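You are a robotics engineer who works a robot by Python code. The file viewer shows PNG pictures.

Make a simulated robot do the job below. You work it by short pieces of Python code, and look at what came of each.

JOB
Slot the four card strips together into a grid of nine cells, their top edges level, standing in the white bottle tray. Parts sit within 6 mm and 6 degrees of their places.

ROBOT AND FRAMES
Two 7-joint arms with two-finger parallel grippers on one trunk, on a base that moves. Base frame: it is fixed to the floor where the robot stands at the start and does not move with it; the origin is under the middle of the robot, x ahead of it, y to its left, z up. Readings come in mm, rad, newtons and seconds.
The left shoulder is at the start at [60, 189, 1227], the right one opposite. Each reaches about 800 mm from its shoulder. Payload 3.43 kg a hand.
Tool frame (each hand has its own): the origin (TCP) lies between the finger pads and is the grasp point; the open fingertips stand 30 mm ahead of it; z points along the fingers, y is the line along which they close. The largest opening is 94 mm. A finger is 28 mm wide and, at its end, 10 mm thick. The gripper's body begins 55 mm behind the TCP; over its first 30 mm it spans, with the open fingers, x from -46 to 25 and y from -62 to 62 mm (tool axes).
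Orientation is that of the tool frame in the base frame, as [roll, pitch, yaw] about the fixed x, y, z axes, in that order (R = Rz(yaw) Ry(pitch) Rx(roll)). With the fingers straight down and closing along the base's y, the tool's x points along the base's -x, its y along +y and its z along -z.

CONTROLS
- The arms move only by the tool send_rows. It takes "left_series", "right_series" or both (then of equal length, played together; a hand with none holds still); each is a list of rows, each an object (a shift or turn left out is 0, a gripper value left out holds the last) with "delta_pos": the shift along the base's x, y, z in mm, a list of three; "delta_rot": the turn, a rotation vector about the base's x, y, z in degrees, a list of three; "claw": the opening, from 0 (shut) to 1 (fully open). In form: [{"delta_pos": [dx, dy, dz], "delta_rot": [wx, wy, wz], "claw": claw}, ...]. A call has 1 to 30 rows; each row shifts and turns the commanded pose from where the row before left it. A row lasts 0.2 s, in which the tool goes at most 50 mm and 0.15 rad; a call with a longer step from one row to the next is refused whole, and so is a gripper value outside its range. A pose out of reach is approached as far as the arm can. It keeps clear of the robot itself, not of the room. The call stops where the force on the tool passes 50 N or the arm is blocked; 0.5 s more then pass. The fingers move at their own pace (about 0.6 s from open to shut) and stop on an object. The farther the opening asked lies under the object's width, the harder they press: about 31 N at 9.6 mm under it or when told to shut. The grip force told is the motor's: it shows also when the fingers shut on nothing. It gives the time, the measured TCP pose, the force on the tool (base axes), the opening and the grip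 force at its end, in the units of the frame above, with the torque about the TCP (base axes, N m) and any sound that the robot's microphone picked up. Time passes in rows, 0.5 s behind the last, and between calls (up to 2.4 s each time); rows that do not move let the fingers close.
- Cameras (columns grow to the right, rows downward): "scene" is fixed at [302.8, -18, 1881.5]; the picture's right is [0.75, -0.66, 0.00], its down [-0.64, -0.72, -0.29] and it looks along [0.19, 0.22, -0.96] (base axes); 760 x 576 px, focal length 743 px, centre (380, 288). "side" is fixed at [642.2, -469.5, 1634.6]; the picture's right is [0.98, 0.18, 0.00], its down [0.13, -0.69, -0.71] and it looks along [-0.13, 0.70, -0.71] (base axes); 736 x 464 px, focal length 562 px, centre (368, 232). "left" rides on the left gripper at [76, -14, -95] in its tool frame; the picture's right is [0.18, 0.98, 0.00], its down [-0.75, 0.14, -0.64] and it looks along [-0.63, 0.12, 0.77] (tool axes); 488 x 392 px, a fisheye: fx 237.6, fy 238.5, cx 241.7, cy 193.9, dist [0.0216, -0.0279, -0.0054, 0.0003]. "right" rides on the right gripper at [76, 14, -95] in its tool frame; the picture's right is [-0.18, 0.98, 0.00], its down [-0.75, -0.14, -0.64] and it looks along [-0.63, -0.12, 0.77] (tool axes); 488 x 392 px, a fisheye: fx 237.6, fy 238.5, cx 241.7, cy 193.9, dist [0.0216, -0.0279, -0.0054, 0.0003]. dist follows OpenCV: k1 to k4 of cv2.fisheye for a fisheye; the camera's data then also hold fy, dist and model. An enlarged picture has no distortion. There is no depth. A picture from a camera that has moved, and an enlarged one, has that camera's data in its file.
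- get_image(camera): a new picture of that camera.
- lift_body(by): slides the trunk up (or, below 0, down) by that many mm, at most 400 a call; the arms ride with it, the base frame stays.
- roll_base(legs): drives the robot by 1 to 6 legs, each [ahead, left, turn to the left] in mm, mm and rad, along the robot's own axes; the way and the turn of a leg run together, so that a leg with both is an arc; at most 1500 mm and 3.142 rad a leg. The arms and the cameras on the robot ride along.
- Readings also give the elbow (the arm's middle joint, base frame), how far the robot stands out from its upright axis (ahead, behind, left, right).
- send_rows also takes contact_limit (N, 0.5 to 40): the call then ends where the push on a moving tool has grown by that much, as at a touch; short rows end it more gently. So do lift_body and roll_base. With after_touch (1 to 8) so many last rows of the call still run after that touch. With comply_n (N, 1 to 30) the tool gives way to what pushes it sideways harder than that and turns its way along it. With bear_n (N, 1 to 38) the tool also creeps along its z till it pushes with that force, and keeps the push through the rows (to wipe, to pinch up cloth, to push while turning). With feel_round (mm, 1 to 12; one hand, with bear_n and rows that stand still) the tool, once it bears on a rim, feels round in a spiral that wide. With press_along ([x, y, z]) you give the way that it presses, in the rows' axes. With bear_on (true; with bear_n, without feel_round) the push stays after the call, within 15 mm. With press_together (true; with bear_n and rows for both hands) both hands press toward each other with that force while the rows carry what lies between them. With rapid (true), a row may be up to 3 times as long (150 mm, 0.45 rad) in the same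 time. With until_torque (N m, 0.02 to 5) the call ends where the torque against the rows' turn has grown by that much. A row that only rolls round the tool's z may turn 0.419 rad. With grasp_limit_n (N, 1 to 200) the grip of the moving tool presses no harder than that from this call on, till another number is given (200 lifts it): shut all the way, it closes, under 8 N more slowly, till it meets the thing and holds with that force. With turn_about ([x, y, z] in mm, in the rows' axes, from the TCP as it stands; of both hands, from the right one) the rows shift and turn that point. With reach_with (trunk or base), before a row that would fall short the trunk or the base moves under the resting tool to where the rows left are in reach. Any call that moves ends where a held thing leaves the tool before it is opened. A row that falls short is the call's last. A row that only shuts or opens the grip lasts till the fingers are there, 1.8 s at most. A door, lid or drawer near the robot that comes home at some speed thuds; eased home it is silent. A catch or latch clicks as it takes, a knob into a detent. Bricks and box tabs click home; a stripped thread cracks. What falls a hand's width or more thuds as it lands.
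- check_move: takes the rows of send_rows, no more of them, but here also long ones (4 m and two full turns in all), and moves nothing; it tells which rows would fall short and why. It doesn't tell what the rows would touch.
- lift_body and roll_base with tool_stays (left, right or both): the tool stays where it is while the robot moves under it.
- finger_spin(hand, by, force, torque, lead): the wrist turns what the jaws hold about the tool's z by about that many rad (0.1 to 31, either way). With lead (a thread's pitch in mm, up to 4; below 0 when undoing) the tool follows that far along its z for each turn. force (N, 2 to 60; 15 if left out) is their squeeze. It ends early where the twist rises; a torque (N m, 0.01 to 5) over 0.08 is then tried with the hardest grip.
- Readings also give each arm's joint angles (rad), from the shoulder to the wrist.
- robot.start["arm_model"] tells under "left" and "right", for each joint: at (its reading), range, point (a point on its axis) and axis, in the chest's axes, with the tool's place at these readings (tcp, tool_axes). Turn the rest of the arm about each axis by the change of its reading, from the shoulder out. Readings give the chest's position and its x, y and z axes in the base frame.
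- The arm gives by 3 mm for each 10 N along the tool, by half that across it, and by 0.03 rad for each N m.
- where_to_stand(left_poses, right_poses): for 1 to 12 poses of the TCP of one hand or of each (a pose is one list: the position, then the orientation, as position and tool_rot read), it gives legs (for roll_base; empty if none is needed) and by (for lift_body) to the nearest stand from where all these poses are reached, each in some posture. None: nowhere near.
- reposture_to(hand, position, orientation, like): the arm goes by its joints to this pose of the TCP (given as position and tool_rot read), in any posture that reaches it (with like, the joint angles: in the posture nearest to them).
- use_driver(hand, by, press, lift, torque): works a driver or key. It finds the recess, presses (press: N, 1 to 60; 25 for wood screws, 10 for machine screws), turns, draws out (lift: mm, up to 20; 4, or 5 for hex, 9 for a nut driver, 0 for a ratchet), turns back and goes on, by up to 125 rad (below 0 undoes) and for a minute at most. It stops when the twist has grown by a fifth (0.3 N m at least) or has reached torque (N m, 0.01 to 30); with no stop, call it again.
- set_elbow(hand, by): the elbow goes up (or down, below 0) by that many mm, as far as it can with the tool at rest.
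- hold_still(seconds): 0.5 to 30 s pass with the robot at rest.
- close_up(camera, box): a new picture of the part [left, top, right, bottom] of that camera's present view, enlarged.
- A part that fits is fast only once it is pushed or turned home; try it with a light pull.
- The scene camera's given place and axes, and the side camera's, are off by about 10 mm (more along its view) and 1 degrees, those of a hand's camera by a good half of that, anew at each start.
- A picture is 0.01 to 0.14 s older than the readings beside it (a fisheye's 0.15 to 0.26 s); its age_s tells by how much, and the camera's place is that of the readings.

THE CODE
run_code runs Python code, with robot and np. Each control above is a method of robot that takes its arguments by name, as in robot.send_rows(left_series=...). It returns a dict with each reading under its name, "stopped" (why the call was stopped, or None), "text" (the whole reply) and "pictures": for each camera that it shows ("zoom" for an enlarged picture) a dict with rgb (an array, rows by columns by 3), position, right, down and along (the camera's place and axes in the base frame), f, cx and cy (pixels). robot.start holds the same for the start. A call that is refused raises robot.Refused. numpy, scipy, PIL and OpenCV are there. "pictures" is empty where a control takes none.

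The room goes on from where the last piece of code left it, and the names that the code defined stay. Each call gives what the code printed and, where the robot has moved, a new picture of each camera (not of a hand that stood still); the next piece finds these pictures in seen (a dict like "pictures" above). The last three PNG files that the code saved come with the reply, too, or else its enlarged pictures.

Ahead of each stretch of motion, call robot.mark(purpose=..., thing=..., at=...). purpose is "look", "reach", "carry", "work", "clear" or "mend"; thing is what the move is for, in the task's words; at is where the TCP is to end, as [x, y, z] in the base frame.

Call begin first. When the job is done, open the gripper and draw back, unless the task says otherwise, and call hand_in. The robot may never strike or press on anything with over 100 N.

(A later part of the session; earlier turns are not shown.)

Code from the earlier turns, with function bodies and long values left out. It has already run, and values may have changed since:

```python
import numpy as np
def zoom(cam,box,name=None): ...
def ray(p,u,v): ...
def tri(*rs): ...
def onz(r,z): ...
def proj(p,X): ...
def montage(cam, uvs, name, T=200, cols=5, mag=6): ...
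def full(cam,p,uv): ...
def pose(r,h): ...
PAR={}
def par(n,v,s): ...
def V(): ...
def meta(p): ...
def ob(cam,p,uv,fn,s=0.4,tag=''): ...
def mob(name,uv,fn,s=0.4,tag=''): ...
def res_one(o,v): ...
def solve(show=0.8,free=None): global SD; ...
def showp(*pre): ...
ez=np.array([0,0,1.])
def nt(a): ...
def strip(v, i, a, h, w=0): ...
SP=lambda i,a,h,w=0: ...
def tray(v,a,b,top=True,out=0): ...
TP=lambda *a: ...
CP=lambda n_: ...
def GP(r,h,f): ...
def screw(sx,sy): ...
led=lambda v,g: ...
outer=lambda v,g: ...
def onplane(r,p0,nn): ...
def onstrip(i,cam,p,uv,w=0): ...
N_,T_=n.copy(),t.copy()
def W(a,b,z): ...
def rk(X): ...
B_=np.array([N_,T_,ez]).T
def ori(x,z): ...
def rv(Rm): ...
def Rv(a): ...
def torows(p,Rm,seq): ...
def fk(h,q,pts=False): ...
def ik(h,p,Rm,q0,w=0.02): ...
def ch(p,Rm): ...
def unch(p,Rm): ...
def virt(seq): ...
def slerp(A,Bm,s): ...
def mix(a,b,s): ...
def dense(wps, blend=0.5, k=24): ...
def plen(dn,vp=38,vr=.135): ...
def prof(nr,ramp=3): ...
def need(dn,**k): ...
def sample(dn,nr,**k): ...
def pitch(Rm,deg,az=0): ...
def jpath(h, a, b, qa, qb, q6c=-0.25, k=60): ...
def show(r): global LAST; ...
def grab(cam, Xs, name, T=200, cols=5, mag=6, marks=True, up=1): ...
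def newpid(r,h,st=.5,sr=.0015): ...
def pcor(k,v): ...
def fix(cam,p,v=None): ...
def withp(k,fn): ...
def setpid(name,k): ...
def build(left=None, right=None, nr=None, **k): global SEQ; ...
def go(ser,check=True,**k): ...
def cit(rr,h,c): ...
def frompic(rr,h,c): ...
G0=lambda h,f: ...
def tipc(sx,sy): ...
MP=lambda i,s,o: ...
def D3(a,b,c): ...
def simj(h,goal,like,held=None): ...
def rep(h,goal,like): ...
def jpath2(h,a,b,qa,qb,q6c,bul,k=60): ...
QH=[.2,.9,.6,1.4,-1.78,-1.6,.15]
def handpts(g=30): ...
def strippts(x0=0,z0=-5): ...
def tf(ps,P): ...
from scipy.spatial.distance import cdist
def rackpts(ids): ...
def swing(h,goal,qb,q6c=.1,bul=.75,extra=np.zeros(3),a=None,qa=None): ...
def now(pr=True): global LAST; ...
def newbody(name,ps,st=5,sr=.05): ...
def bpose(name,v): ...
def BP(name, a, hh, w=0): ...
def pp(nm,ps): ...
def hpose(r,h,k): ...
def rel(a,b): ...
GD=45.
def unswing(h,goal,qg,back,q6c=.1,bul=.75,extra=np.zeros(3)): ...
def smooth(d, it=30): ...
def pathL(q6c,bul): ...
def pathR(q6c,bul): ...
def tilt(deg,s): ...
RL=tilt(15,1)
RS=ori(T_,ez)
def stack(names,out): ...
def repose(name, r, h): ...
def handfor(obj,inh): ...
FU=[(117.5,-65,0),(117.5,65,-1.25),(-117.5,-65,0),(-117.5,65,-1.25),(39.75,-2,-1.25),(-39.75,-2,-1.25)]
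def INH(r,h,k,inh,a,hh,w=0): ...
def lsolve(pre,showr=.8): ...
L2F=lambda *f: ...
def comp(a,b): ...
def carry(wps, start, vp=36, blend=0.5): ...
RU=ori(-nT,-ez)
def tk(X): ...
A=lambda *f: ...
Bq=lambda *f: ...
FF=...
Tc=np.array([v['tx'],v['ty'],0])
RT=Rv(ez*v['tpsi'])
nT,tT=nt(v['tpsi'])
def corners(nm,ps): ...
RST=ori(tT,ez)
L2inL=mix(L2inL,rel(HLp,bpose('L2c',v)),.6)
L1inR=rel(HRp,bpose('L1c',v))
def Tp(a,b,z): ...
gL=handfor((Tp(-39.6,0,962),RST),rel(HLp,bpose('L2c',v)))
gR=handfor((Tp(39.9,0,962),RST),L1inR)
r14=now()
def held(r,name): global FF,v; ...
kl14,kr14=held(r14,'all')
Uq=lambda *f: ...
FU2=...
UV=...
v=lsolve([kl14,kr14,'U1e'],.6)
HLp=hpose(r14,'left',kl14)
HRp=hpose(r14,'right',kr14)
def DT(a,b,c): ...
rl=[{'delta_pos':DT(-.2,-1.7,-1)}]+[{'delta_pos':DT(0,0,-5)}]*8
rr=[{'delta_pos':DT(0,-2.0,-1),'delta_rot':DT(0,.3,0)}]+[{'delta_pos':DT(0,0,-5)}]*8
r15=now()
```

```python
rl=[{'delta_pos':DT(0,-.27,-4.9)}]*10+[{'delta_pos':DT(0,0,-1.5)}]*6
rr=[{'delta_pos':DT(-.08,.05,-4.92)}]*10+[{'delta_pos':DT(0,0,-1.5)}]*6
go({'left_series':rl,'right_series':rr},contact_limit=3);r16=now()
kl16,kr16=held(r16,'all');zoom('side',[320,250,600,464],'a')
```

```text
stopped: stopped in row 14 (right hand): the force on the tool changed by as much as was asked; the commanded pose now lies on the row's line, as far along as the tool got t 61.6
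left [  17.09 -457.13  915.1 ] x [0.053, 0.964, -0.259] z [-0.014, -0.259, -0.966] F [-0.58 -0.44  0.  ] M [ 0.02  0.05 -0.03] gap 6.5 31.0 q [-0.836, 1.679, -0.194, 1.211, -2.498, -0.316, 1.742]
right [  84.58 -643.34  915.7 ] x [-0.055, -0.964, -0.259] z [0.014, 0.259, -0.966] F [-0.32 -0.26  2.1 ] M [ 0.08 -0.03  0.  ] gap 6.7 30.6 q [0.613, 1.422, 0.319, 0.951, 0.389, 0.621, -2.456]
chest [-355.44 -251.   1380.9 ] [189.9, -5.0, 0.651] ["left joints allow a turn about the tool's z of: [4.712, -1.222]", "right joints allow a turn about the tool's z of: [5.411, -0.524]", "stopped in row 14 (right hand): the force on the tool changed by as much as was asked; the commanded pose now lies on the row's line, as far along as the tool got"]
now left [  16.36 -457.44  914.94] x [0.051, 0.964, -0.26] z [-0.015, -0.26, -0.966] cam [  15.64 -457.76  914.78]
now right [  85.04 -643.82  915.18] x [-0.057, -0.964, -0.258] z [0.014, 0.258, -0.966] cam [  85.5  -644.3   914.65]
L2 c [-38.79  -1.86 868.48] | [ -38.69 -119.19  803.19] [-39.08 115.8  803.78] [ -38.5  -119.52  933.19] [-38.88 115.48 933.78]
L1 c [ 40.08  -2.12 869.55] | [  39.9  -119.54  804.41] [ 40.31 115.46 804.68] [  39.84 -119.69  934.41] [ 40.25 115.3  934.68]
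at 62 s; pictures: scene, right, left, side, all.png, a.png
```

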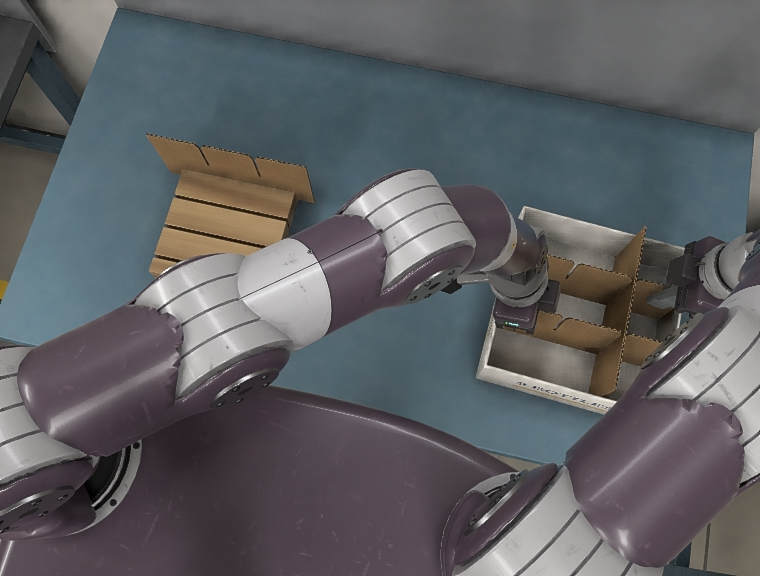

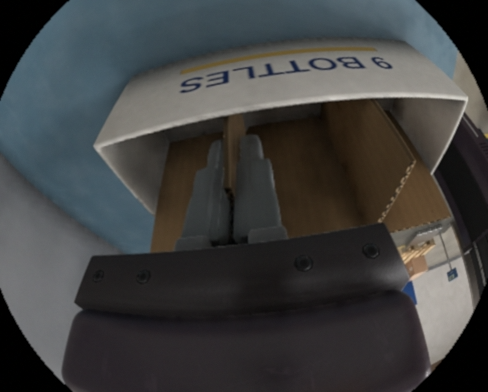

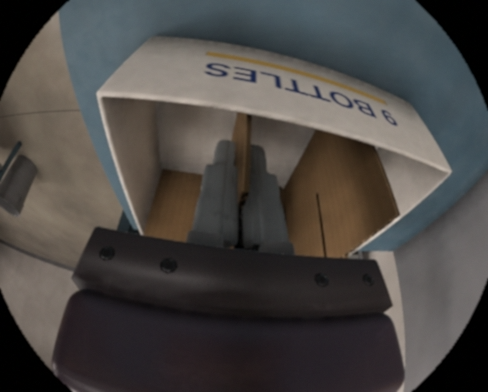

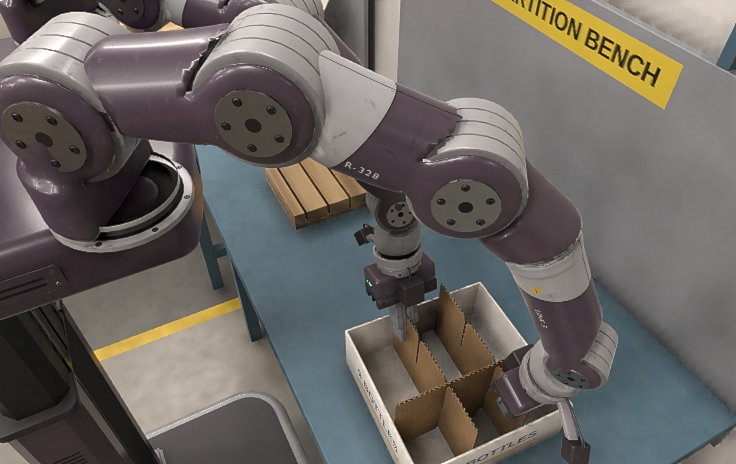

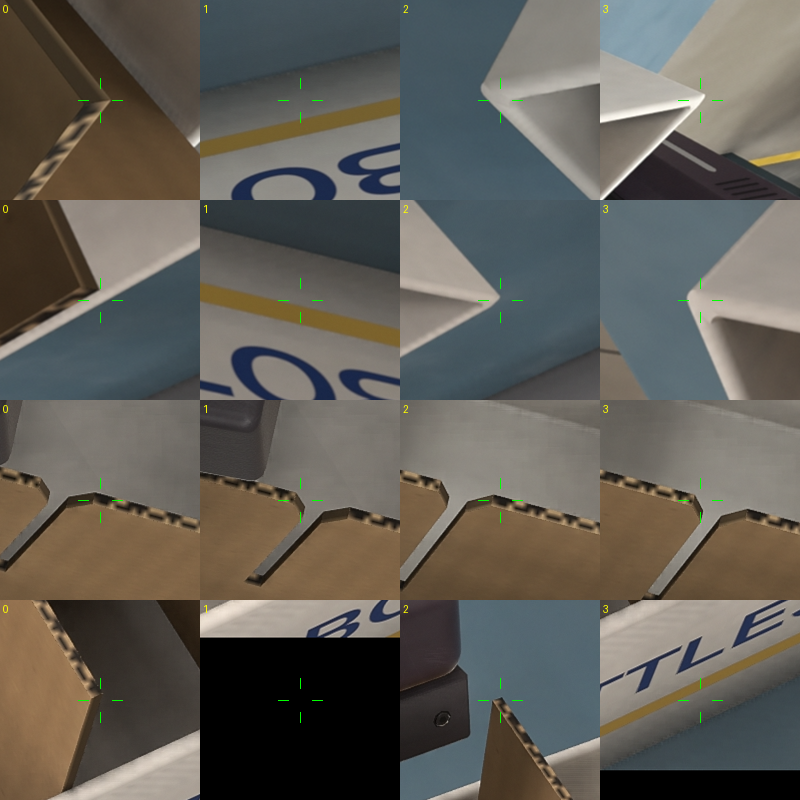

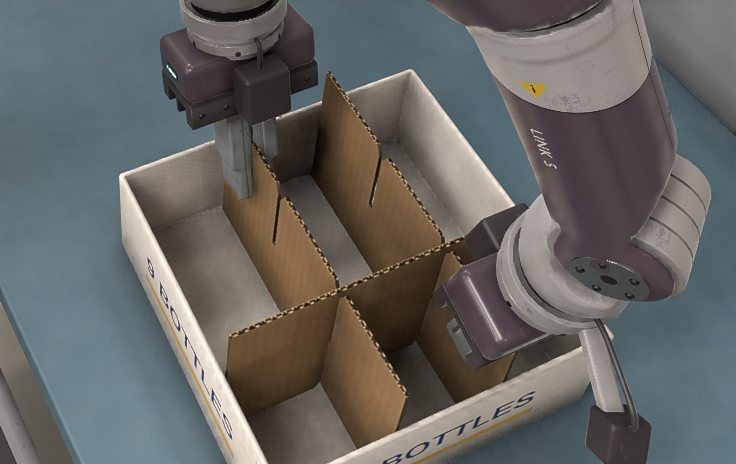

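```python
GL3=(W(151.0,2,930),RL)
UinL=rel(GL3,(W(151.0,-.4,875.3),RS))
Rphi=Rv(-np.radians(82.5)*N_);print(B_.T@(Rphi@-ez))
UH=(W(80,-245,1135),Rphi@RS)
HL=handfor(UH,UinL);HRg=(UH[0]-UH[1][:,2]*45,UH[1]);HR0=(HRg[0]-UH[1][:,2]*90,UH[1]);pp('HL',HL);pp('HR0',HR0)
pl=pose(r16,'left');pr=pose(r16,'right')
dl=dense([pl,(pl[0]+ez*115,pl[1]),(GL3[0]+ez*100,RL),GL3],[(.4,.2),(.2,.45)])
up=(pr[0]+ez*110,pr[1])
def pathR2(q6c,bul): return smooth(dense([pr,up],k=6)+swing('right',HR0,QH,q6c,bul,extra=ez*25,a=up,qa=[.6,1.05,.36,1.23,.38,.65,-2.45])[1:],12)
for bul in(.5,.75,1):
    out=[]
    for q6c in(.4,.28,.1,0,-.1,-.25):
        d=pathR2(q6c,bul);nr=need(d,vr=.148)
        c=robot.check_move(right_series=torows(*d[0],sample(d,30)))['text']
        out.append((q6c,nr,'ok' if 'every row' in c else c[c.find('('):][:28]))
    print(bul,out)
dl2=dense([GL3,(GL3[0]+ez*90,RL),HL],[(.5,.4)])
print(robot.check_move(left_series=torows(*pl,sample(dl,14)+sample(dl2,16)))['text'],need(dl),need(dl2))
```

```text
[ 0.   -0.99 -0.13]
HL [  80.   -190.45 1139.76] x [0.0, -0.1305, -0.9914] z [0.0, -0.9914, 0.1305]
HR0 [  80.   -378.85 1117.38] x [-0.0, 0.1305, -0.9914] z [-0.0, 0.9914, 0.1305]
0.5 [(0.4, 28, '(row 27: the arm would meet '), (0.28, 28, '(row 27: the arm would meet '), (0.1, 29, '(row 27: the arm would meet '), (0, 30, '(row 27: the arm would meet '), (-0.1, 30, '(row 27: the arm would meet '), (-0.25, 31, '(row 27: the arm would meet ')]
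0.75 [(0.4, 28, '(row 27: the arm would meet '), (0.28, 28, '(row 27: the arm would meet '), (0.1, 29, '(row 27: the arm would meet '), (0, 30, '(row 27: the arm would meet '), (-0.1, 30, '(row 27: the arm would meet '), (-0.25, 31, '(row 28: the arm would meet ')]
1 [(0.4, 28, '(row 13: joint 4, 7 at its e'), (0.28, 28, '(row 13: joint 4, 7 at its e'), (0.1, 29, '(row 13: joint 4, 7 at its e'), (0, 30, '(row 28: the arm would meet '), (-0.1, 30, '(row 28: the arm would meet '), (-0.25, 31, '(row 28: the arm would meet ')]
every row is in reach 21 16
at 62 s; pictures: scene, side
```

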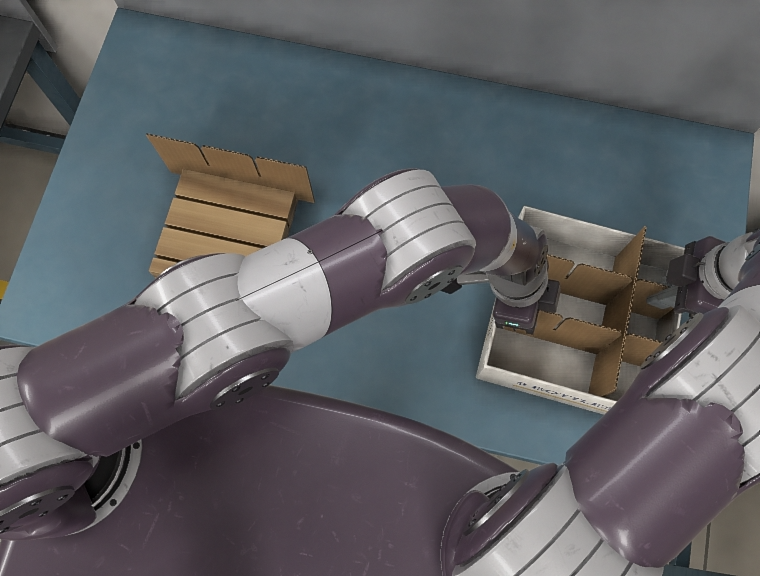

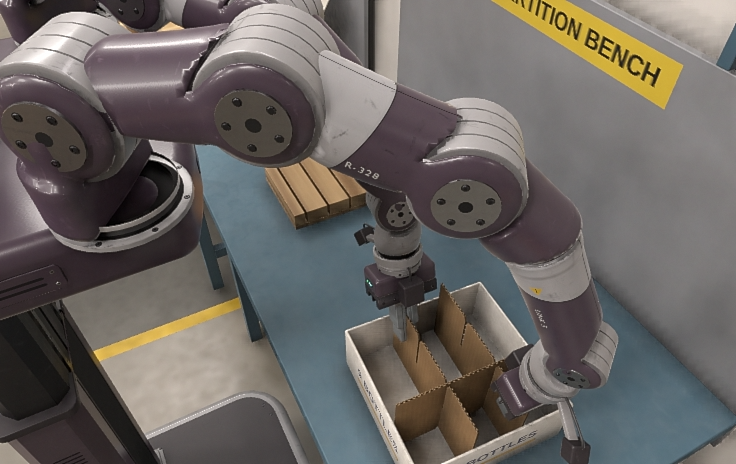

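```python
dr=pathR2(.05,.65);sl=sample(dl,26);sl+=[sl[-1]]*4;sr=sample(dr,30)
Hp=np.vstack([tf(ps,strippts(0,-65)) for ps in((Tp(-39.75,-1,869),RST),(Tp(39.75,-1,869),RST),(Tp(0,-40.5,869),RU))])
print([int(cdist(tf(a,handpts(28)),Hp).min()) for a in sl]);print([int(cdist(tf(a,handpts(28)),Hp).min()) for a in sr])
print([int(cdist(tf(a,handpts(28)),rackpts((3,))).min()) for a in sl],max(rk(a[0])[0] for a in sr))
print(min(cdist(tf(a,handpts(28)),tf(b,handpts(28))).min() for a,b in zip(sl,sr)))
ser={'left_series':torows(*dl[0],sl),'right_series':torows(*dr[0],sr)}
c=robot.check_move(**ser)['text'];mx=max(np.linalg.norm(x['delta_rot']) for x in ser['right_series']);print(c,mx)
if 'every row' in c and mx<8.59 and min(cdist(tf(a,handpts(28)),Hp).min() for a in sl+sr)>9:
    robot.mark(purpose='clear',thing='three slotted card strips',at=up[0].tolist())
    r=robot.send_rows(left_series=[{'claw':.3}],right_series=[{'claw':.3}]);show(r)
    robot.mark(purpose='reach',thing='card strip (last cross strip)',at=GL3[0].tolist())
    go(ser);r17=now();zoom('side',[320,250,600,464],'a')
```

```text
[13, 13, 13, 22, 44, 58, 70, 80, 96, 116, 139, 163, 189, 214, 240, 266, 292, 318, 345, 370, 395, 412, 410, 405, 403, 401, 401, 401, 401, 401]
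[13, 13, 16, 48, 53, 51, 48, 49, 54, 66, 78, 84, 93, 99, 109, 120, 116, 107, 100, 99, 99, 93, 87, 81, 77, 76, 78, 79, 74, 72]
[245, 249, 253, 262, 262, 247, 228, 208, 188, 171, 158, 148, 128, 104, 82, 65, 57, 57, 57, 54, 47, 29, 10, 10, 10, 10, 10, 10, 10, 10] 205.1788560660544
106.21496221834967
every row is in reach 8.113117173771856
stopped: None t 62.2
left [  14.82 -458.8   916.6 ] x [0.053, 0.965, -0.258] z [-0.016, -0.258, -0.966] F [ 1.64 -0.98  0.3 ] M [ 0.   -0.01  0.01] gap 28.5 0.1 q [-0.836, 1.677, -0.195, 1.211, -2.506, -0.319, 1.752]
right [  82.64 -642.75  914.1 ] x [-0.055, -0.964, -0.261] z [0.014, 0.261, -0.965] F [ 0.02 -0.64  0.2 ] M [0.01 0.02 0.03] gap 28.6 0.2 q [0.613, 1.419, 0.323, 0.955, 0.393, 0.618, -2.459]
chest [-355.44 -251.   1380.9 ] [189.9, -5.0, 0.651] ["left joints allow a turn about the tool's z of: [4.712, -1.222]", "right joints allow a turn about the tool's z of: [5.411, -0.524]"]
stopped: None t 69.7
left [151.12   1.69 931.  ] x [0.006, 0.966, -0.26] z [-0.001, -0.26, -0.966] F [ 0.3  1.4 -0.5] M [ 0.02 -0.01 -0.02] gap 28.5 0.1 q [0.241, 1.545, -0.037, 1.216, -2.628, -0.541, 0.859]
right [  79.55 -379.61 1117.7 ] x [0.0, 0.128, -0.992] z [0.001, 0.992, 0.128] F [-0.82  0.24  0.3 ] M [-0.04  0.02 -0.01] gap 28.6 0.1 q [0.386, 1.199, 0.922, 0.63, -1.874, -1.833, 0.374]
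chest [-354.41 -247.64 1383.3 ] [189.9, -5.0, 0.651] ["left joints allow a turn about the tool's z of: [3.84, -2.094]", "right joints allow a turn about the tool's z of: [2.793, -3.491]"]
now left [150.31   1.85 930.78] x [0.005, 0.966, -0.26] z [-0.0, -0.26, -0.966] cam [149.5    2.   930.55]
now right [  79.59 -379.58 1116.93] x [-0.002, 0.128, -0.992] z [0.001, 0.992, 0.128] cam [  79.62 -379.54 1116.15]
at 70 s; pictures: scene, right, left, side, a.png
```

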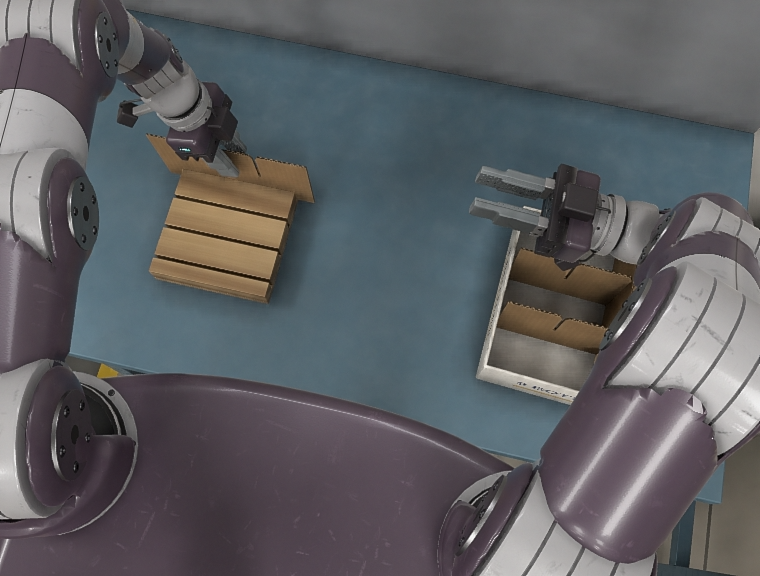

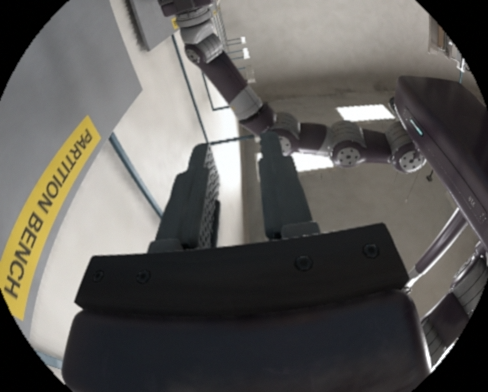

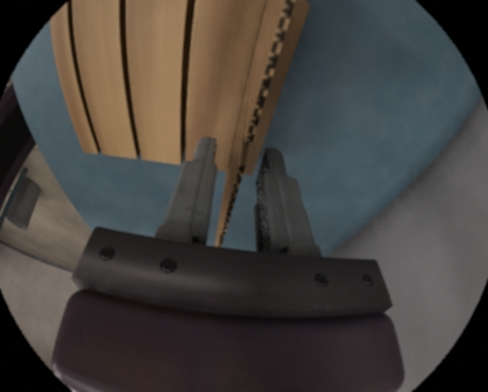

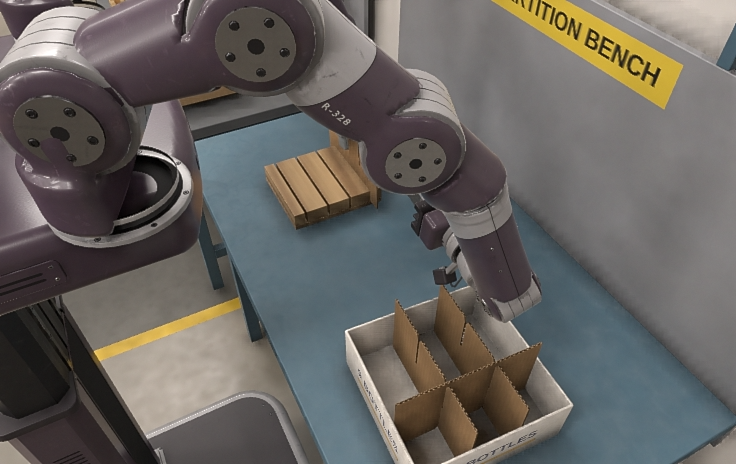

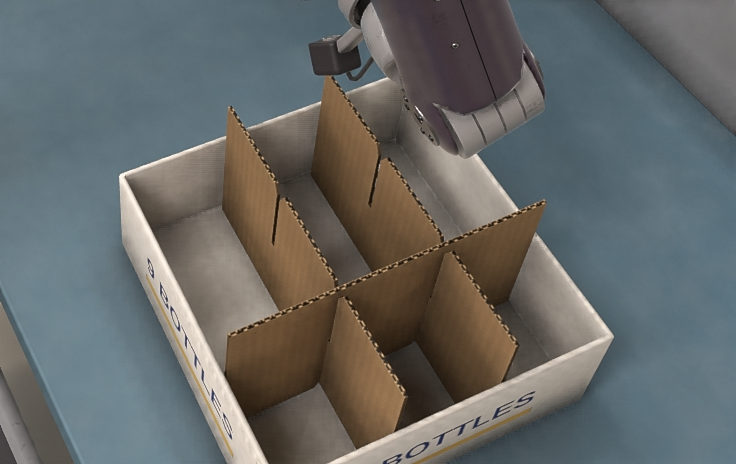

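```python
r=robot.send_rows(left_series=[{'delta_pos':D3(.6,0,0),'delta_rot':[0,0,.17]},{'claw':0.0}]);show(r);r18=now()
assert np.linalg.norm(r['left_force'])<4 and 4<r['left_finger_gap']<8
pl=pose(r18,'left');UinL=rel((W(151,rk(pl[0])[1],rk(pl[0])[2]),RL),(W(151.0,-.4,875.3),RS));HL=handfor(UH,UinL)
ser=build(left=dict(w=[(pl[0]+ez*130,pl[1]),HL],blend=[(.6,.35)]))
SP2=strippts(0,-65)
cl=[int(cdist(tf(comp(a,UinL),SP2),tf(pose(r18,'right'),handpts(28))).min()) for a in SEQ['left']];print(cl)
zz=[(int(tf(comp(a,UinL),SP2)[:,2].min()),round(float(rk(a[0])[0]),1)) for a in SEQ['left']];print(zz)
assert min(cl)>20 and all(z>850 or abs(a-rk(pl[0])[0])<.3 for z,a in zz)
robot.mark(purpose='carry',thing='card strip (last cross strip), to the right hand',at=HL[0].tolist())
go(ser);r19=now()
kl19,kr19=newpid(r19,'left',.8),newpid(r19,'right',.8);newbody('U2a',comp(pose(r19,'left'),UinL),1.5,.005);v=V()
Uq=lambda *f:BP('U2a',*f);GRq=lambda f:withp(kr19,GP(r19,'right',f))
FF={'scene':[Uq(-117.5,65),Uq(117.5,65,1.25),Uq(-117.5,-65),Uq(117.5,-65,1.25),GRq(tipc(-1,1)),GRq(screw(-1,1))],'right':[Uq(-117.5,-65)]}
for c,F in FF.items(): grab(c,[f(v) for f in F],'m_'+c,cols=6,T=160)
stack(['m_'+c for c in FF],'all')
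```

```text
stopped: None t 70.5
left [149.42   2.1  931.6 ] x [-0.001, 0.965, -0.262] z [-0.0, -0.262, -0.965] F [ 0.08 -0.06 -0.5 ] M [-0.01  0.01  0.  ] gap 6.5 31.3 q [0.243, 1.545, -0.037, 1.215, -2.628, -0.541, 0.866]
right [  79.59 -379.39 1117.7 ] x [0.0, 0.128, -0.992] z [0.001, 0.992, 0.128] F [0.04 0.22 0.  ] M [ 0.04  0.01 -0.01] gap 28.6 0.0 q [0.386, 1.197, 0.922, 0.63, -1.873, -1.833, 0.372]
chest [-354.27 -247.62 1383.3 ] [189.9, -5.0, 0.651] ["left joints allow a turn about the tool's z of: [3.84, -2.094]"]
now left [150.06   2.79 931.01] x [-0.003, 0.965, -0.26] z [0.0, -0.26, -0.965] cam [150.7    3.49 930.41]
now right [  79.65 -379.43 1116.93] x [-0.002, 0.128, -0.992] z [0.001, 0.992, 0.128] cam [  79.7  -379.47 1116.16]
[280, 270, 256, 236, 213, 187, 154, 119, 89, 69, 58, 57, 55, 50, 45, 42]
[(819, 150.1), (838, 150.1), (866, 150.0), (898, 147.9), (917, 142.0), (923, 135.5), (926, 129.0), (928, 122.4), (933, 115.9), (940, 109.4), (951, 102.9), (964, 96.3), (980, 89.8), (994, 84.9), (1004, 81.6), (1010, 80.0)]
stopped: None t 74.2
left [  82.43 -190.03 1138.7 ] x [0.002, -0.13, -0.991] z [0.001, -0.991, 0.13] F [-0.26  0.82  0.4 ] M [-0.01 -0.01  0.02] gap 6.5 30.8 q [0.178, 1.408, 0.15, 1.45, -1.738, -1.724, 0.127]
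right [  79.57 -379.75 1117.7 ] x [0.0, 0.128, -0.992] z [0.001, 0.992, 0.128] F [ 0.22  0.46 -0.5 ] M [-0.   -0.02  0.02] gap 28.6 0.0 q [0.384, 1.199, 0.922, 0.63, -1.873, -1.833, 0.374]
chest [-354.57 -248.02 1383.3 ] [189.9, -5.0, 0.651] ["left joints allow a turn about the tool's z of: [3.142, -2.793]"]
now left [  82.93 -190.73 1138.03] x [0.001, -0.129, -0.992] z [0.001, -0.992, 0.129] cam [  83.43 -191.43 1137.36]
now right [  79.61 -379.73 1116.89] x [-0.002, 0.128, -0.992] z [0.001, 0.992, 0.128] cam [  79.65 -379.71 1116.08]
at 74 s; pictures: scene, left, side, all.png
```

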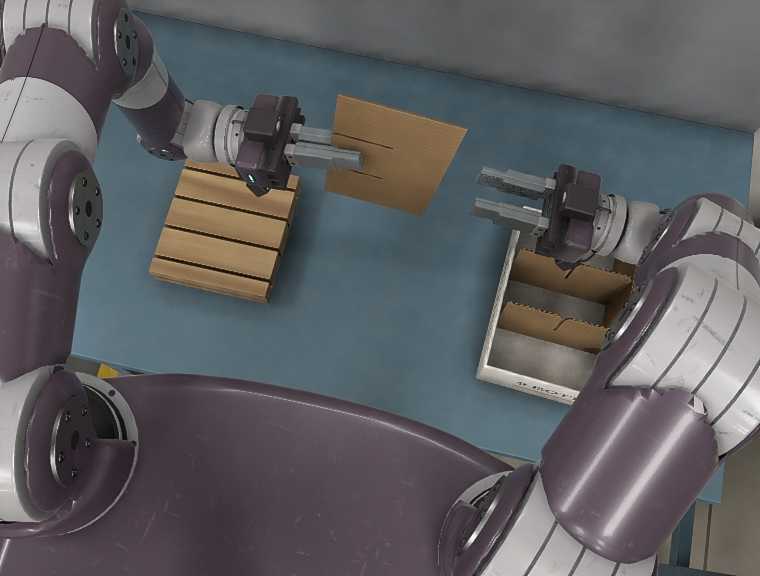

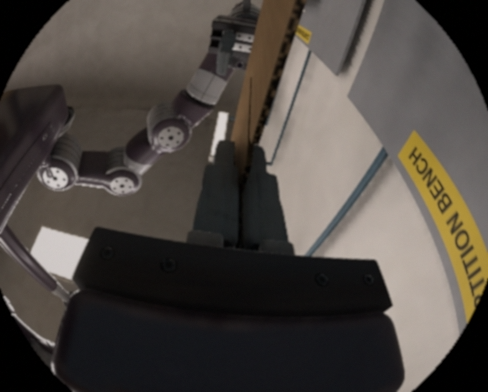

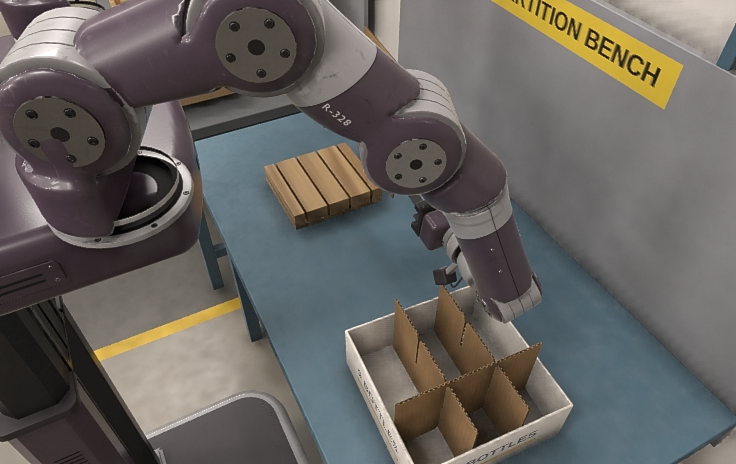

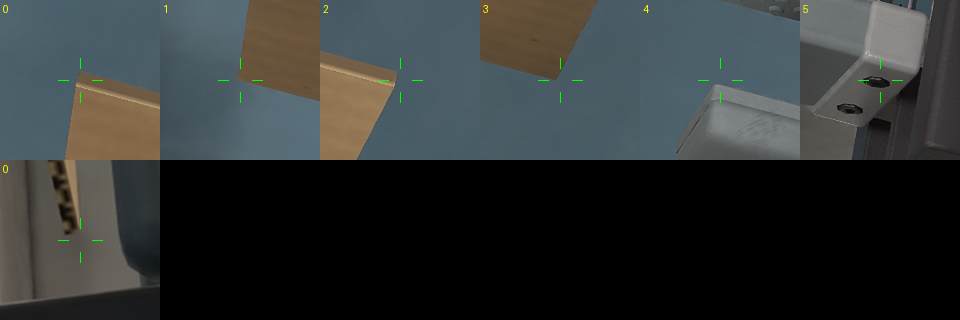

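```python
repose('m_right',r19,'right');setpid('m_right',kr19)
UV={'scene':[(78,78),(238,79),(395,79),(556,80),(715,84),(876,82)],'right':[(71,73)]}
for c in FF:
    for uv,f in zip(UV[c],FF[c]): mob('m_'+c,uv,f,.3)
v=lsolve([kr19,'U2a'],.5);U=bpose('U2a',v);HRp=hpose(r19,'right',kr19);pp('U',U);pp('R',HRp)
newbody('L2f',(Tp(-39.5,-.8,869),RST),3,.02);newbody('L1f',(Tp(39.75,-.8,869),RST),3,.02);newbody('U1f',(Tp(0,-40.5,869),RU),3,.02);v=V()
A=lambda *f:BP('L2f',*f);Bq=lambda *f:BP('L1f',*f);Uq=lambda *f:BP('U1f',*f)
FH={'side':[A(117.5,65),A(45.95,65),A(33.55,65),A(-117.5,65),Uq(117.5,-65),Bq(117.5,65),Bq(45.95,65),Bq(33.55,65),Bq(-117.5,65),Uq(-117.5,-65),TP(-1,1),TP(1,-1)],
'scene':[A(117.5,65),A(45.95,65),A(33.55,65),A(39.75,-2,1.25),TP(-1,1)]}
for c,F in FH.items(): grab(c,[f(v) for f in F],'h_'+c)
stack(['h_'+c for c in FH],'hall')
goal=(U[0]-U[1][:,2]*GD,U[1])
robot.mark(purpose='reach',thing='card strip (last cross strip), plain edge',at=goal[0].tolist())
ser=build(right=dict(start=HRp,w=[goal]),vp=26);ser['right_series']+=[{'claw':0.0}]
go(ser);r20=now()
kr20=newpid(r20,'right',.8);newbody('U2b',U,.7,.004);v=V()
Uq=lambda *f:BP('U2b',*f);GRq=lambda f:withp(kr20,GP(r20,'right',f))
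FF={'scene':[Uq(-117.5,65),Uq(117.5,65,1.25),Uq(-117.5,-65),Uq(117.5,-65,1.25),GRq(tipc(-1,1)),GRq(screw(-1,1))]}
grab('scene',[f(v) for f in FF['scene']],'m_scene',cols=6,T=160)
```

```text
chi2 5.138388284430686 n 14
U [  83.6  -245.59 1132.64] x [-0.0006, 0.1317, -0.9913] z [0.0017, 0.9913, 0.1317]
R [  79.03 -379.15 1116.73] x [-0.0019, 0.1286, -0.9917] z [0.0012, 0.9917, 0.1286]
stopped: None t 76.4
left [  82.13 -189.43 1138.4 ] x [0.001, -0.128, -0.992] z [0.001, -0.992, 0.128] F [1.04 0.72 0.  ] M [0.02 0.04 0.02] gap 6.5 31.0 q [0.178, 1.408, 0.15, 1.452, -1.738, -1.724, 0.129]
right [  82.98 -290.08 1127.6 ] x [-0.001, 0.127, -0.992] z [-0.002, 0.992, 0.127] F [-1.22 -0.46  0.2 ] M [-0.   -0.05  0.1 ] gap 6.4 31.3 q [0.161, 1.096, 0.993, 0.728, -1.676, -1.742, 0.325]
chest [-354.51 -247.44 1383.3 ] [189.9, -5.0, 0.651] ["right joints allow a turn about the tool's z of: [2.793, -3.491]"]
now left [  82.82 -189.5  1138.16] x [0.0, -0.128, -0.992] z [-0.0, -0.992, 0.128] cam [  83.51 -189.56 1137.92]
now right [  83.27 -289.31 1127.76] x [-0.002, 0.128, -0.992] z [-0.001, 0.992, 0.128] cam [  83.56 -288.54 1127.92]
at 76 s; pictures: scene, right, side, hall.png, m_scene.png
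```

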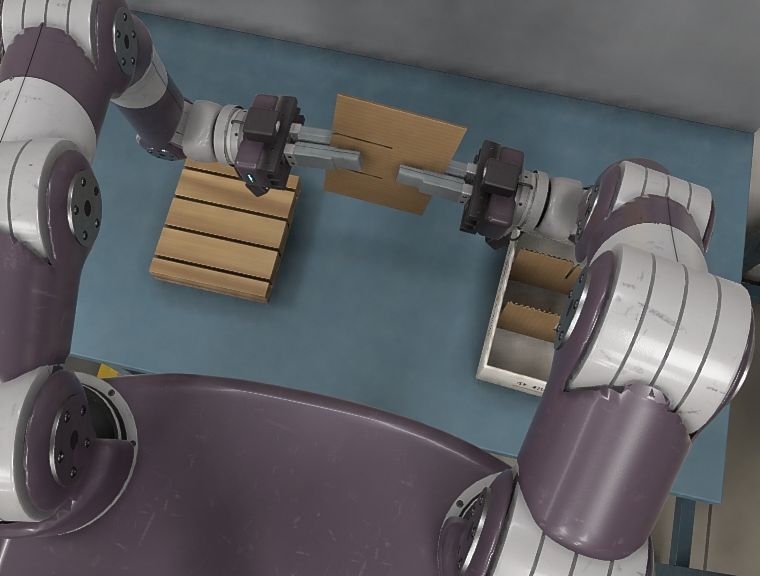

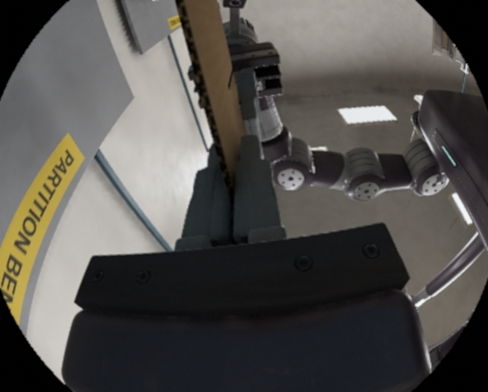

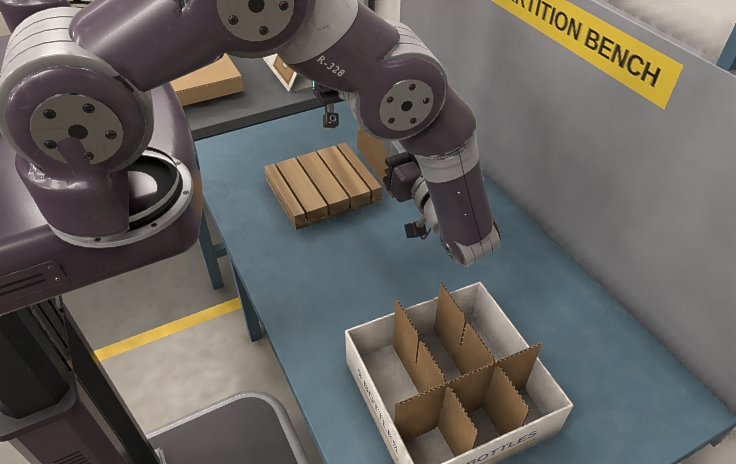

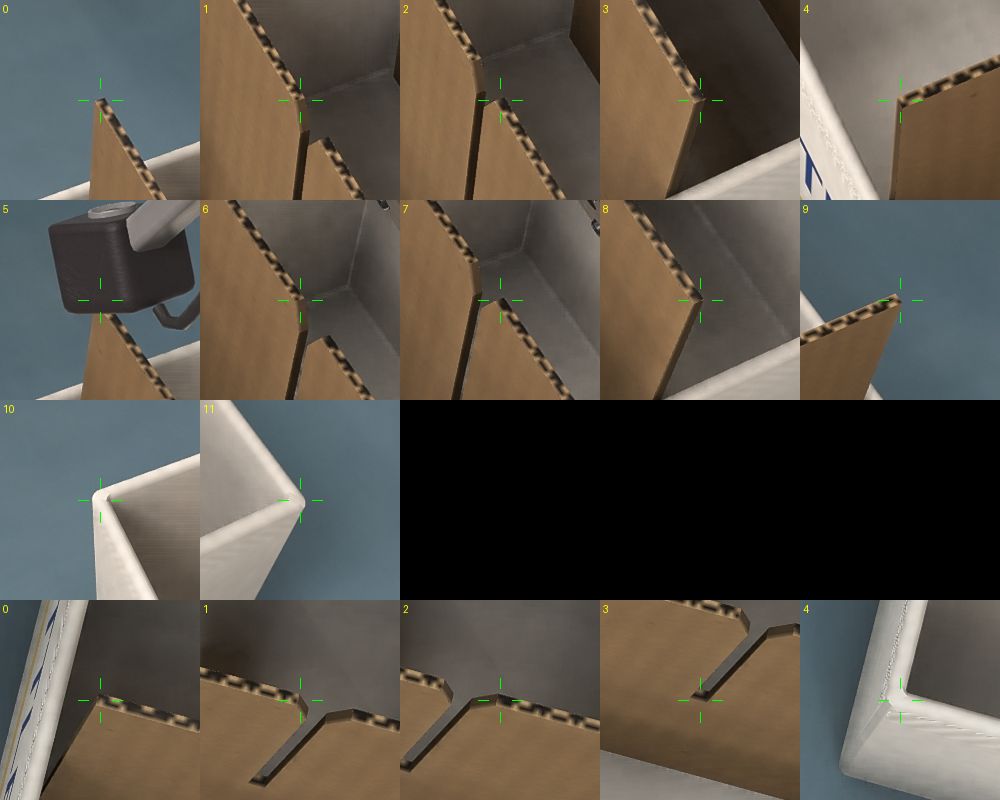

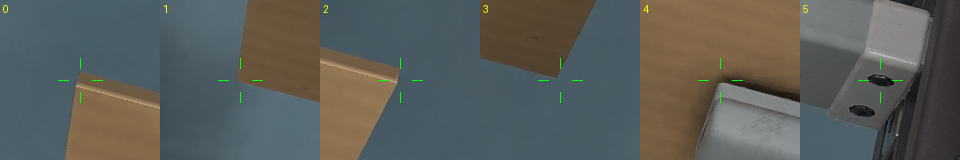

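```python
for uv,f in zip([(78,78),(237,80),(399,75),(556,78),(720,83),(880,80)],FF['scene']): mob('m_scene',uv,f,.3)
for c,uvs in {'side':[(100,100),(299,99),(499,100),(699,100),(901,104),None,(299,299),(499,299),(698,300),(898,298)],'scene':[(98,100),(299,100),(498,100),(699,99)]}.items():
    for uv,f in zip(uvs,FH[c]):
        if uv: mob('h_'+c,uv,f,.3)
for b in('L2f','L1f','U1f'): PAR[b+'t2'][2]=.5;PAR[b+'r0'][2]=PAR[b+'r1'][2]=.004
v=lsolve([kr20,'U2b','L2f','L1f','U1f'],.5)
for b in('L2f','L1f','U1f'): corners(b,bpose(b,v))
for b in('L2f','L1f'): print(tk(BP(b,39.75,65)(v)),tk(BP(b,39.75,-2)(v)))
e=rel(hpose(r20,'right',kr20),bpose('U2b',v));print(e[0],rv(e[1])*1000)
UinR=(np.array([e[0][0],-.3,e[0][2]]),Rv([0,rv(e[1])[1],0]))
gR=handfor((Tp(0.1,39.1,945+65),RU),UinR);pre=(gR[0]+ez*45,gR[1])
def pathR3(q6c,bul): return smooth(unswing('right',pre,[.2,.8,.6,1.3,0,.5,-.2],0,q6c,bul,extra=ez*35)+dense([pre,gR],k=6)[1:],25)
pl=pose(r20,'left');dl=dense([pl,(pl[0]-pl[1][:,2]*110,pl[1])]);sl=sample(dl,7);sl+=[sl[-1]]*21
best=None
for bul in(.5,.75):
    for q6c in(.28,.1,-.1):
        d=pathR3(q6c,bul);sr=[d[0]]*4+sample(d,24)
        ser={'left_series':torows(*pl,sl),'right_series':torows(*d[0],sr)}
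        c=robot.check_move(left_series=ser['left_series']+[{}],right_series=ser['right_series']+[{'delta_pos':[0,0,-142]}])['text']
        print(bul,q6c,need(d),c[:90],int(min(cdist(tf(comp(a,UinR),SP2),Hp).min() for a in sr[:-4])),[int(cdist(tf(comp(b,UinR),SP2),tf(a,handpts(30))).min()) for a,b in zip(sl,sr)][:9],int(max(tk(x)[0] for a in sr for x in tf(comp(a,UinR),SP2))))
```

```text
chi2 6.723851564037991 n 38
L2f c [-39.44  -0.54 868.81] | [ -39.41 -118.05  803.84] [-39.26 116.95 803.78] [ -39.62 -118.02  933.84] [-39.47 116.98 933.78]
L1f c [ 39.57  -0.48 869.05] | [  39.4  -117.92  803.95] [ 39.75 117.08 804.15] [  39.39 -118.03  933.95] [ 39.74 116.97 934.15]
U1f c [ -0.14 -40.65 869.02] | [117.32 -39.93 934.09] [-117.68  -41.37  933.95] [117.39 -39.93 804.09] [-117.6   -41.37  803.95]
[-39.52  39.23 933.8 ] [-39.41  39.21 866.8 ]
[ 39.63  39.22 934.08] [ 39.63  39.27 867.08]
[ 0.52 -0.82 44.59] [-0.22 -5.4   0.43]
0.5 0.28 23 every row is in reach 22 [14, 14, 14, 28, 46, 63, 77, 93, 114] 234
0.5 0.1 23 every row is in reach 19 [14, 14, 14, 28, 46, 63, 77, 94, 116] 242
0.5 -0.1 24 every row is in reach 17 [14, 14, 14, 28, 46, 63, 77, 95, 119] 250
0.75 0.28 23 every row is in reach 17 [14, 14, 14, 28, 45, 62, 75, 95, 120] 275
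0.75 0.1 23 every row is in reach 15 [14, 14, 14, 28, 45, 62, 76, 97, 124] 284
0.75 -0.1 24 every row is in reach 9 [14, 14, 14, 28, 45, 62, 77, 99, 128] 295
at 76 s; pictures: scene, side
```

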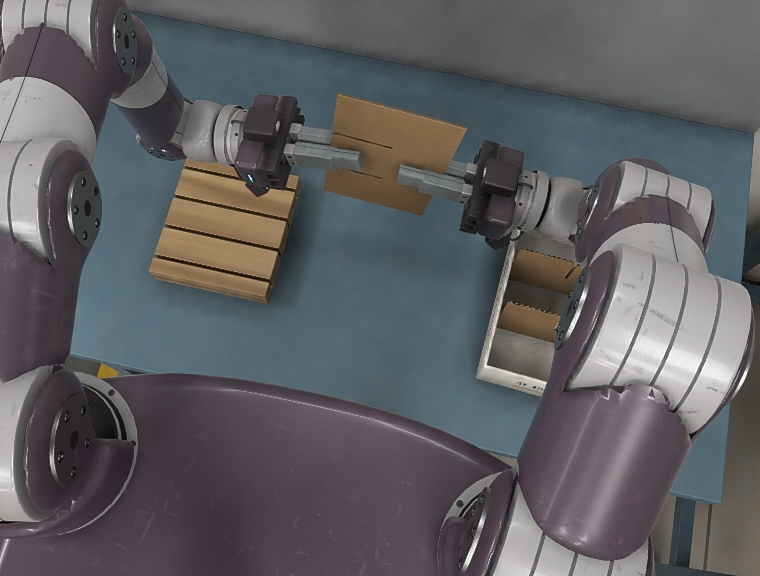

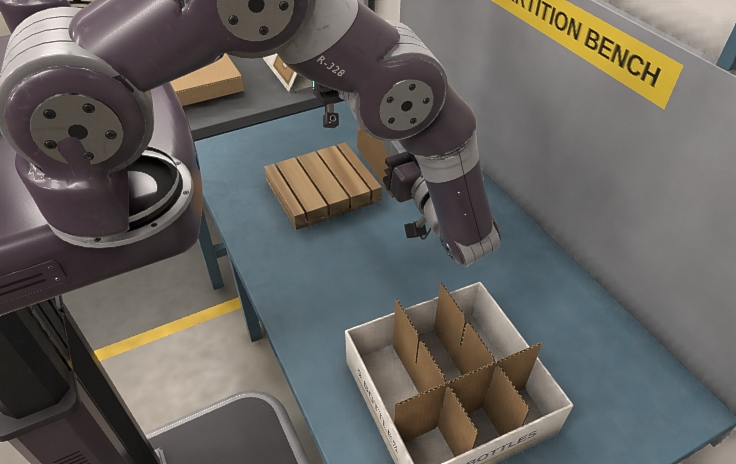

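```python
pre=(gR[0]+ez*60,gR[1])
d=smooth(unswing('right',pre,[.2,.8,.6,1.3,0,.5,-.2],0,.1,.55,extra=ez*50)+dense([pre,gR],k=6)[1:],25)
sr=[d[0]]*4+sample(d,24);ser={'left_series':torows(*pl,sl),'right_series':torows(*d[0],sr)}
cl=[int(cdist(tf(comp(a,UinR),SP2),Hp).min()) for a in sr];print(cl,max(np.linalg.norm(x['delta_rot']) for x in ser['right_series']))
c=robot.check_move(left_series=ser['left_series']+[{}],right_series=ser['right_series']+[{'delta_pos':[0,0,-142]}])['text']
assert 'every row' in c and min(cl[:-4])>30
robot.mark(purpose='clear',thing='card strip (last cross strip)',at=sl[-1][0].tolist())
r=robot.send_rows(left_series=[{'claw':.5}]);show(r)
robot.mark(purpose='carry',thing='card strip (last cross strip), into the free slots',at=(gR[0]-141*ez).tolist())
go(ser);r21=now()
def lookU(r):
    global v,FF
    k=newpid(r,'right',.9);v=V();Uq=lambda *f:INH(r,'right',k,UinR,*f);corners('U2',comp(pose(r,'right'),UinR))
    FF={'side':[Uq(*f) for f in FU],'right':[A(117.5,65),A(45.95,65),Bq(117.5,65),BP('U1f',117.5,-65),TP(-1,1),Uq(39.75-1.9,-2,1.25)],'scene':[Uq(117.5,-65),Uq(117.5,65)]}
    for c,F in FF.items(): grab(c,[f(v) for f in F],'m_'+c,cols=6,T=160)
    stack(['m_'+c for c in FF],'all');repose('m_right',r,'right');setpid('m_right',k);return k
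kr21=lookU(r21);zoom('side',[340,210,560,420],'a')
```

```text
[158, 158, 158, 158, 156, 153, 148, 143, 139, 135, 133, 131, 130, 127, 120, 111, 99, 82, 61, 40, 33, 46, 37, 50, 59, 38, 21, 12] 7.528286988686586
stopped: None t 77.0
left [  81.99 -189.95 1139.  ] x [0.0, -0.128, -0.992] z [0.001, -0.992, 0.128] F [ 0.14 -0.48 -0.6 ] M [-0.03 -0.01  0.01] gap 46.5 0.2 q [0.178, 1.407, 0.152, 1.454, -1.738, -1.723, 0.126]
right [  83.2  -290.12 1127.6 ] x [-0.001, 0.128, -0.992] z [0.001, 0.992, 0.128] F [-0.1 -0.3 -0.3] M [-0.01  0.02  0.  ] gap 6.4 31.0 q [0.161, 1.096, 0.993, 0.728, -1.674, -1.742, 0.325]
chest [-354.57 -247.52 1383.3 ] [189.9, -5.0, 0.651] ["left joints allow a turn about the tool's z of: [3.142, -2.793]"]
stopped: None t 83.4
left [  80.72  -81.37 1124.4 ] x [0.0, -0.128, -0.992] z [0.001, -0.992, 0.128] F [0.26 0.18 0.6 ] M [-0.    0.01 -0.04] gap 46.5 0.2 q [0.436, 1.491, 0.145, 1.244, -1.97, -1.808, 0.243]
right [  54.1  -509.39 1052.7 ] x [-0.999, 0.05, 0.002] z [-0.002, -0.002, -1.0] F [0.14 0.52 0.5 ] M [ 0.01 -0.02  0.01] gap 6.4 30.9 q [0.216, 0.476, 1.014, 1.316, -0.009, 0.333, -0.15]
chest [-355.35 -246.56 1383.9 ] [189.9, -5.0, 0.651] ["left joints allow a turn about the tool's z of: [3.316, -2.618]", "right joints allow a turn about the tool's z of: [3.142, -2.967]"]
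now left [  80.97  -81.61 1124.32] x [-0.001, -0.128, -0.992] z [-0.0, -0.992, 0.128] cam [  81.22  -81.85 1124.24]
now right [  54.27 -509.03 1052.45] x [-0.999, 0.051, 0.003] z [-0.003, -0.002, -1.0] cam [  54.44 -508.67 1052.19]
U2 c [   1.15   38.66 1007.86] | [ 118.47   39.19 1073.2 ] [-116.53   38.41 1072.52] [118.84  38.9  943.2 ] [-116.16   38.13  942.52]
at 83 s; pictures: scene, right, left, side, all.png, a.png
```

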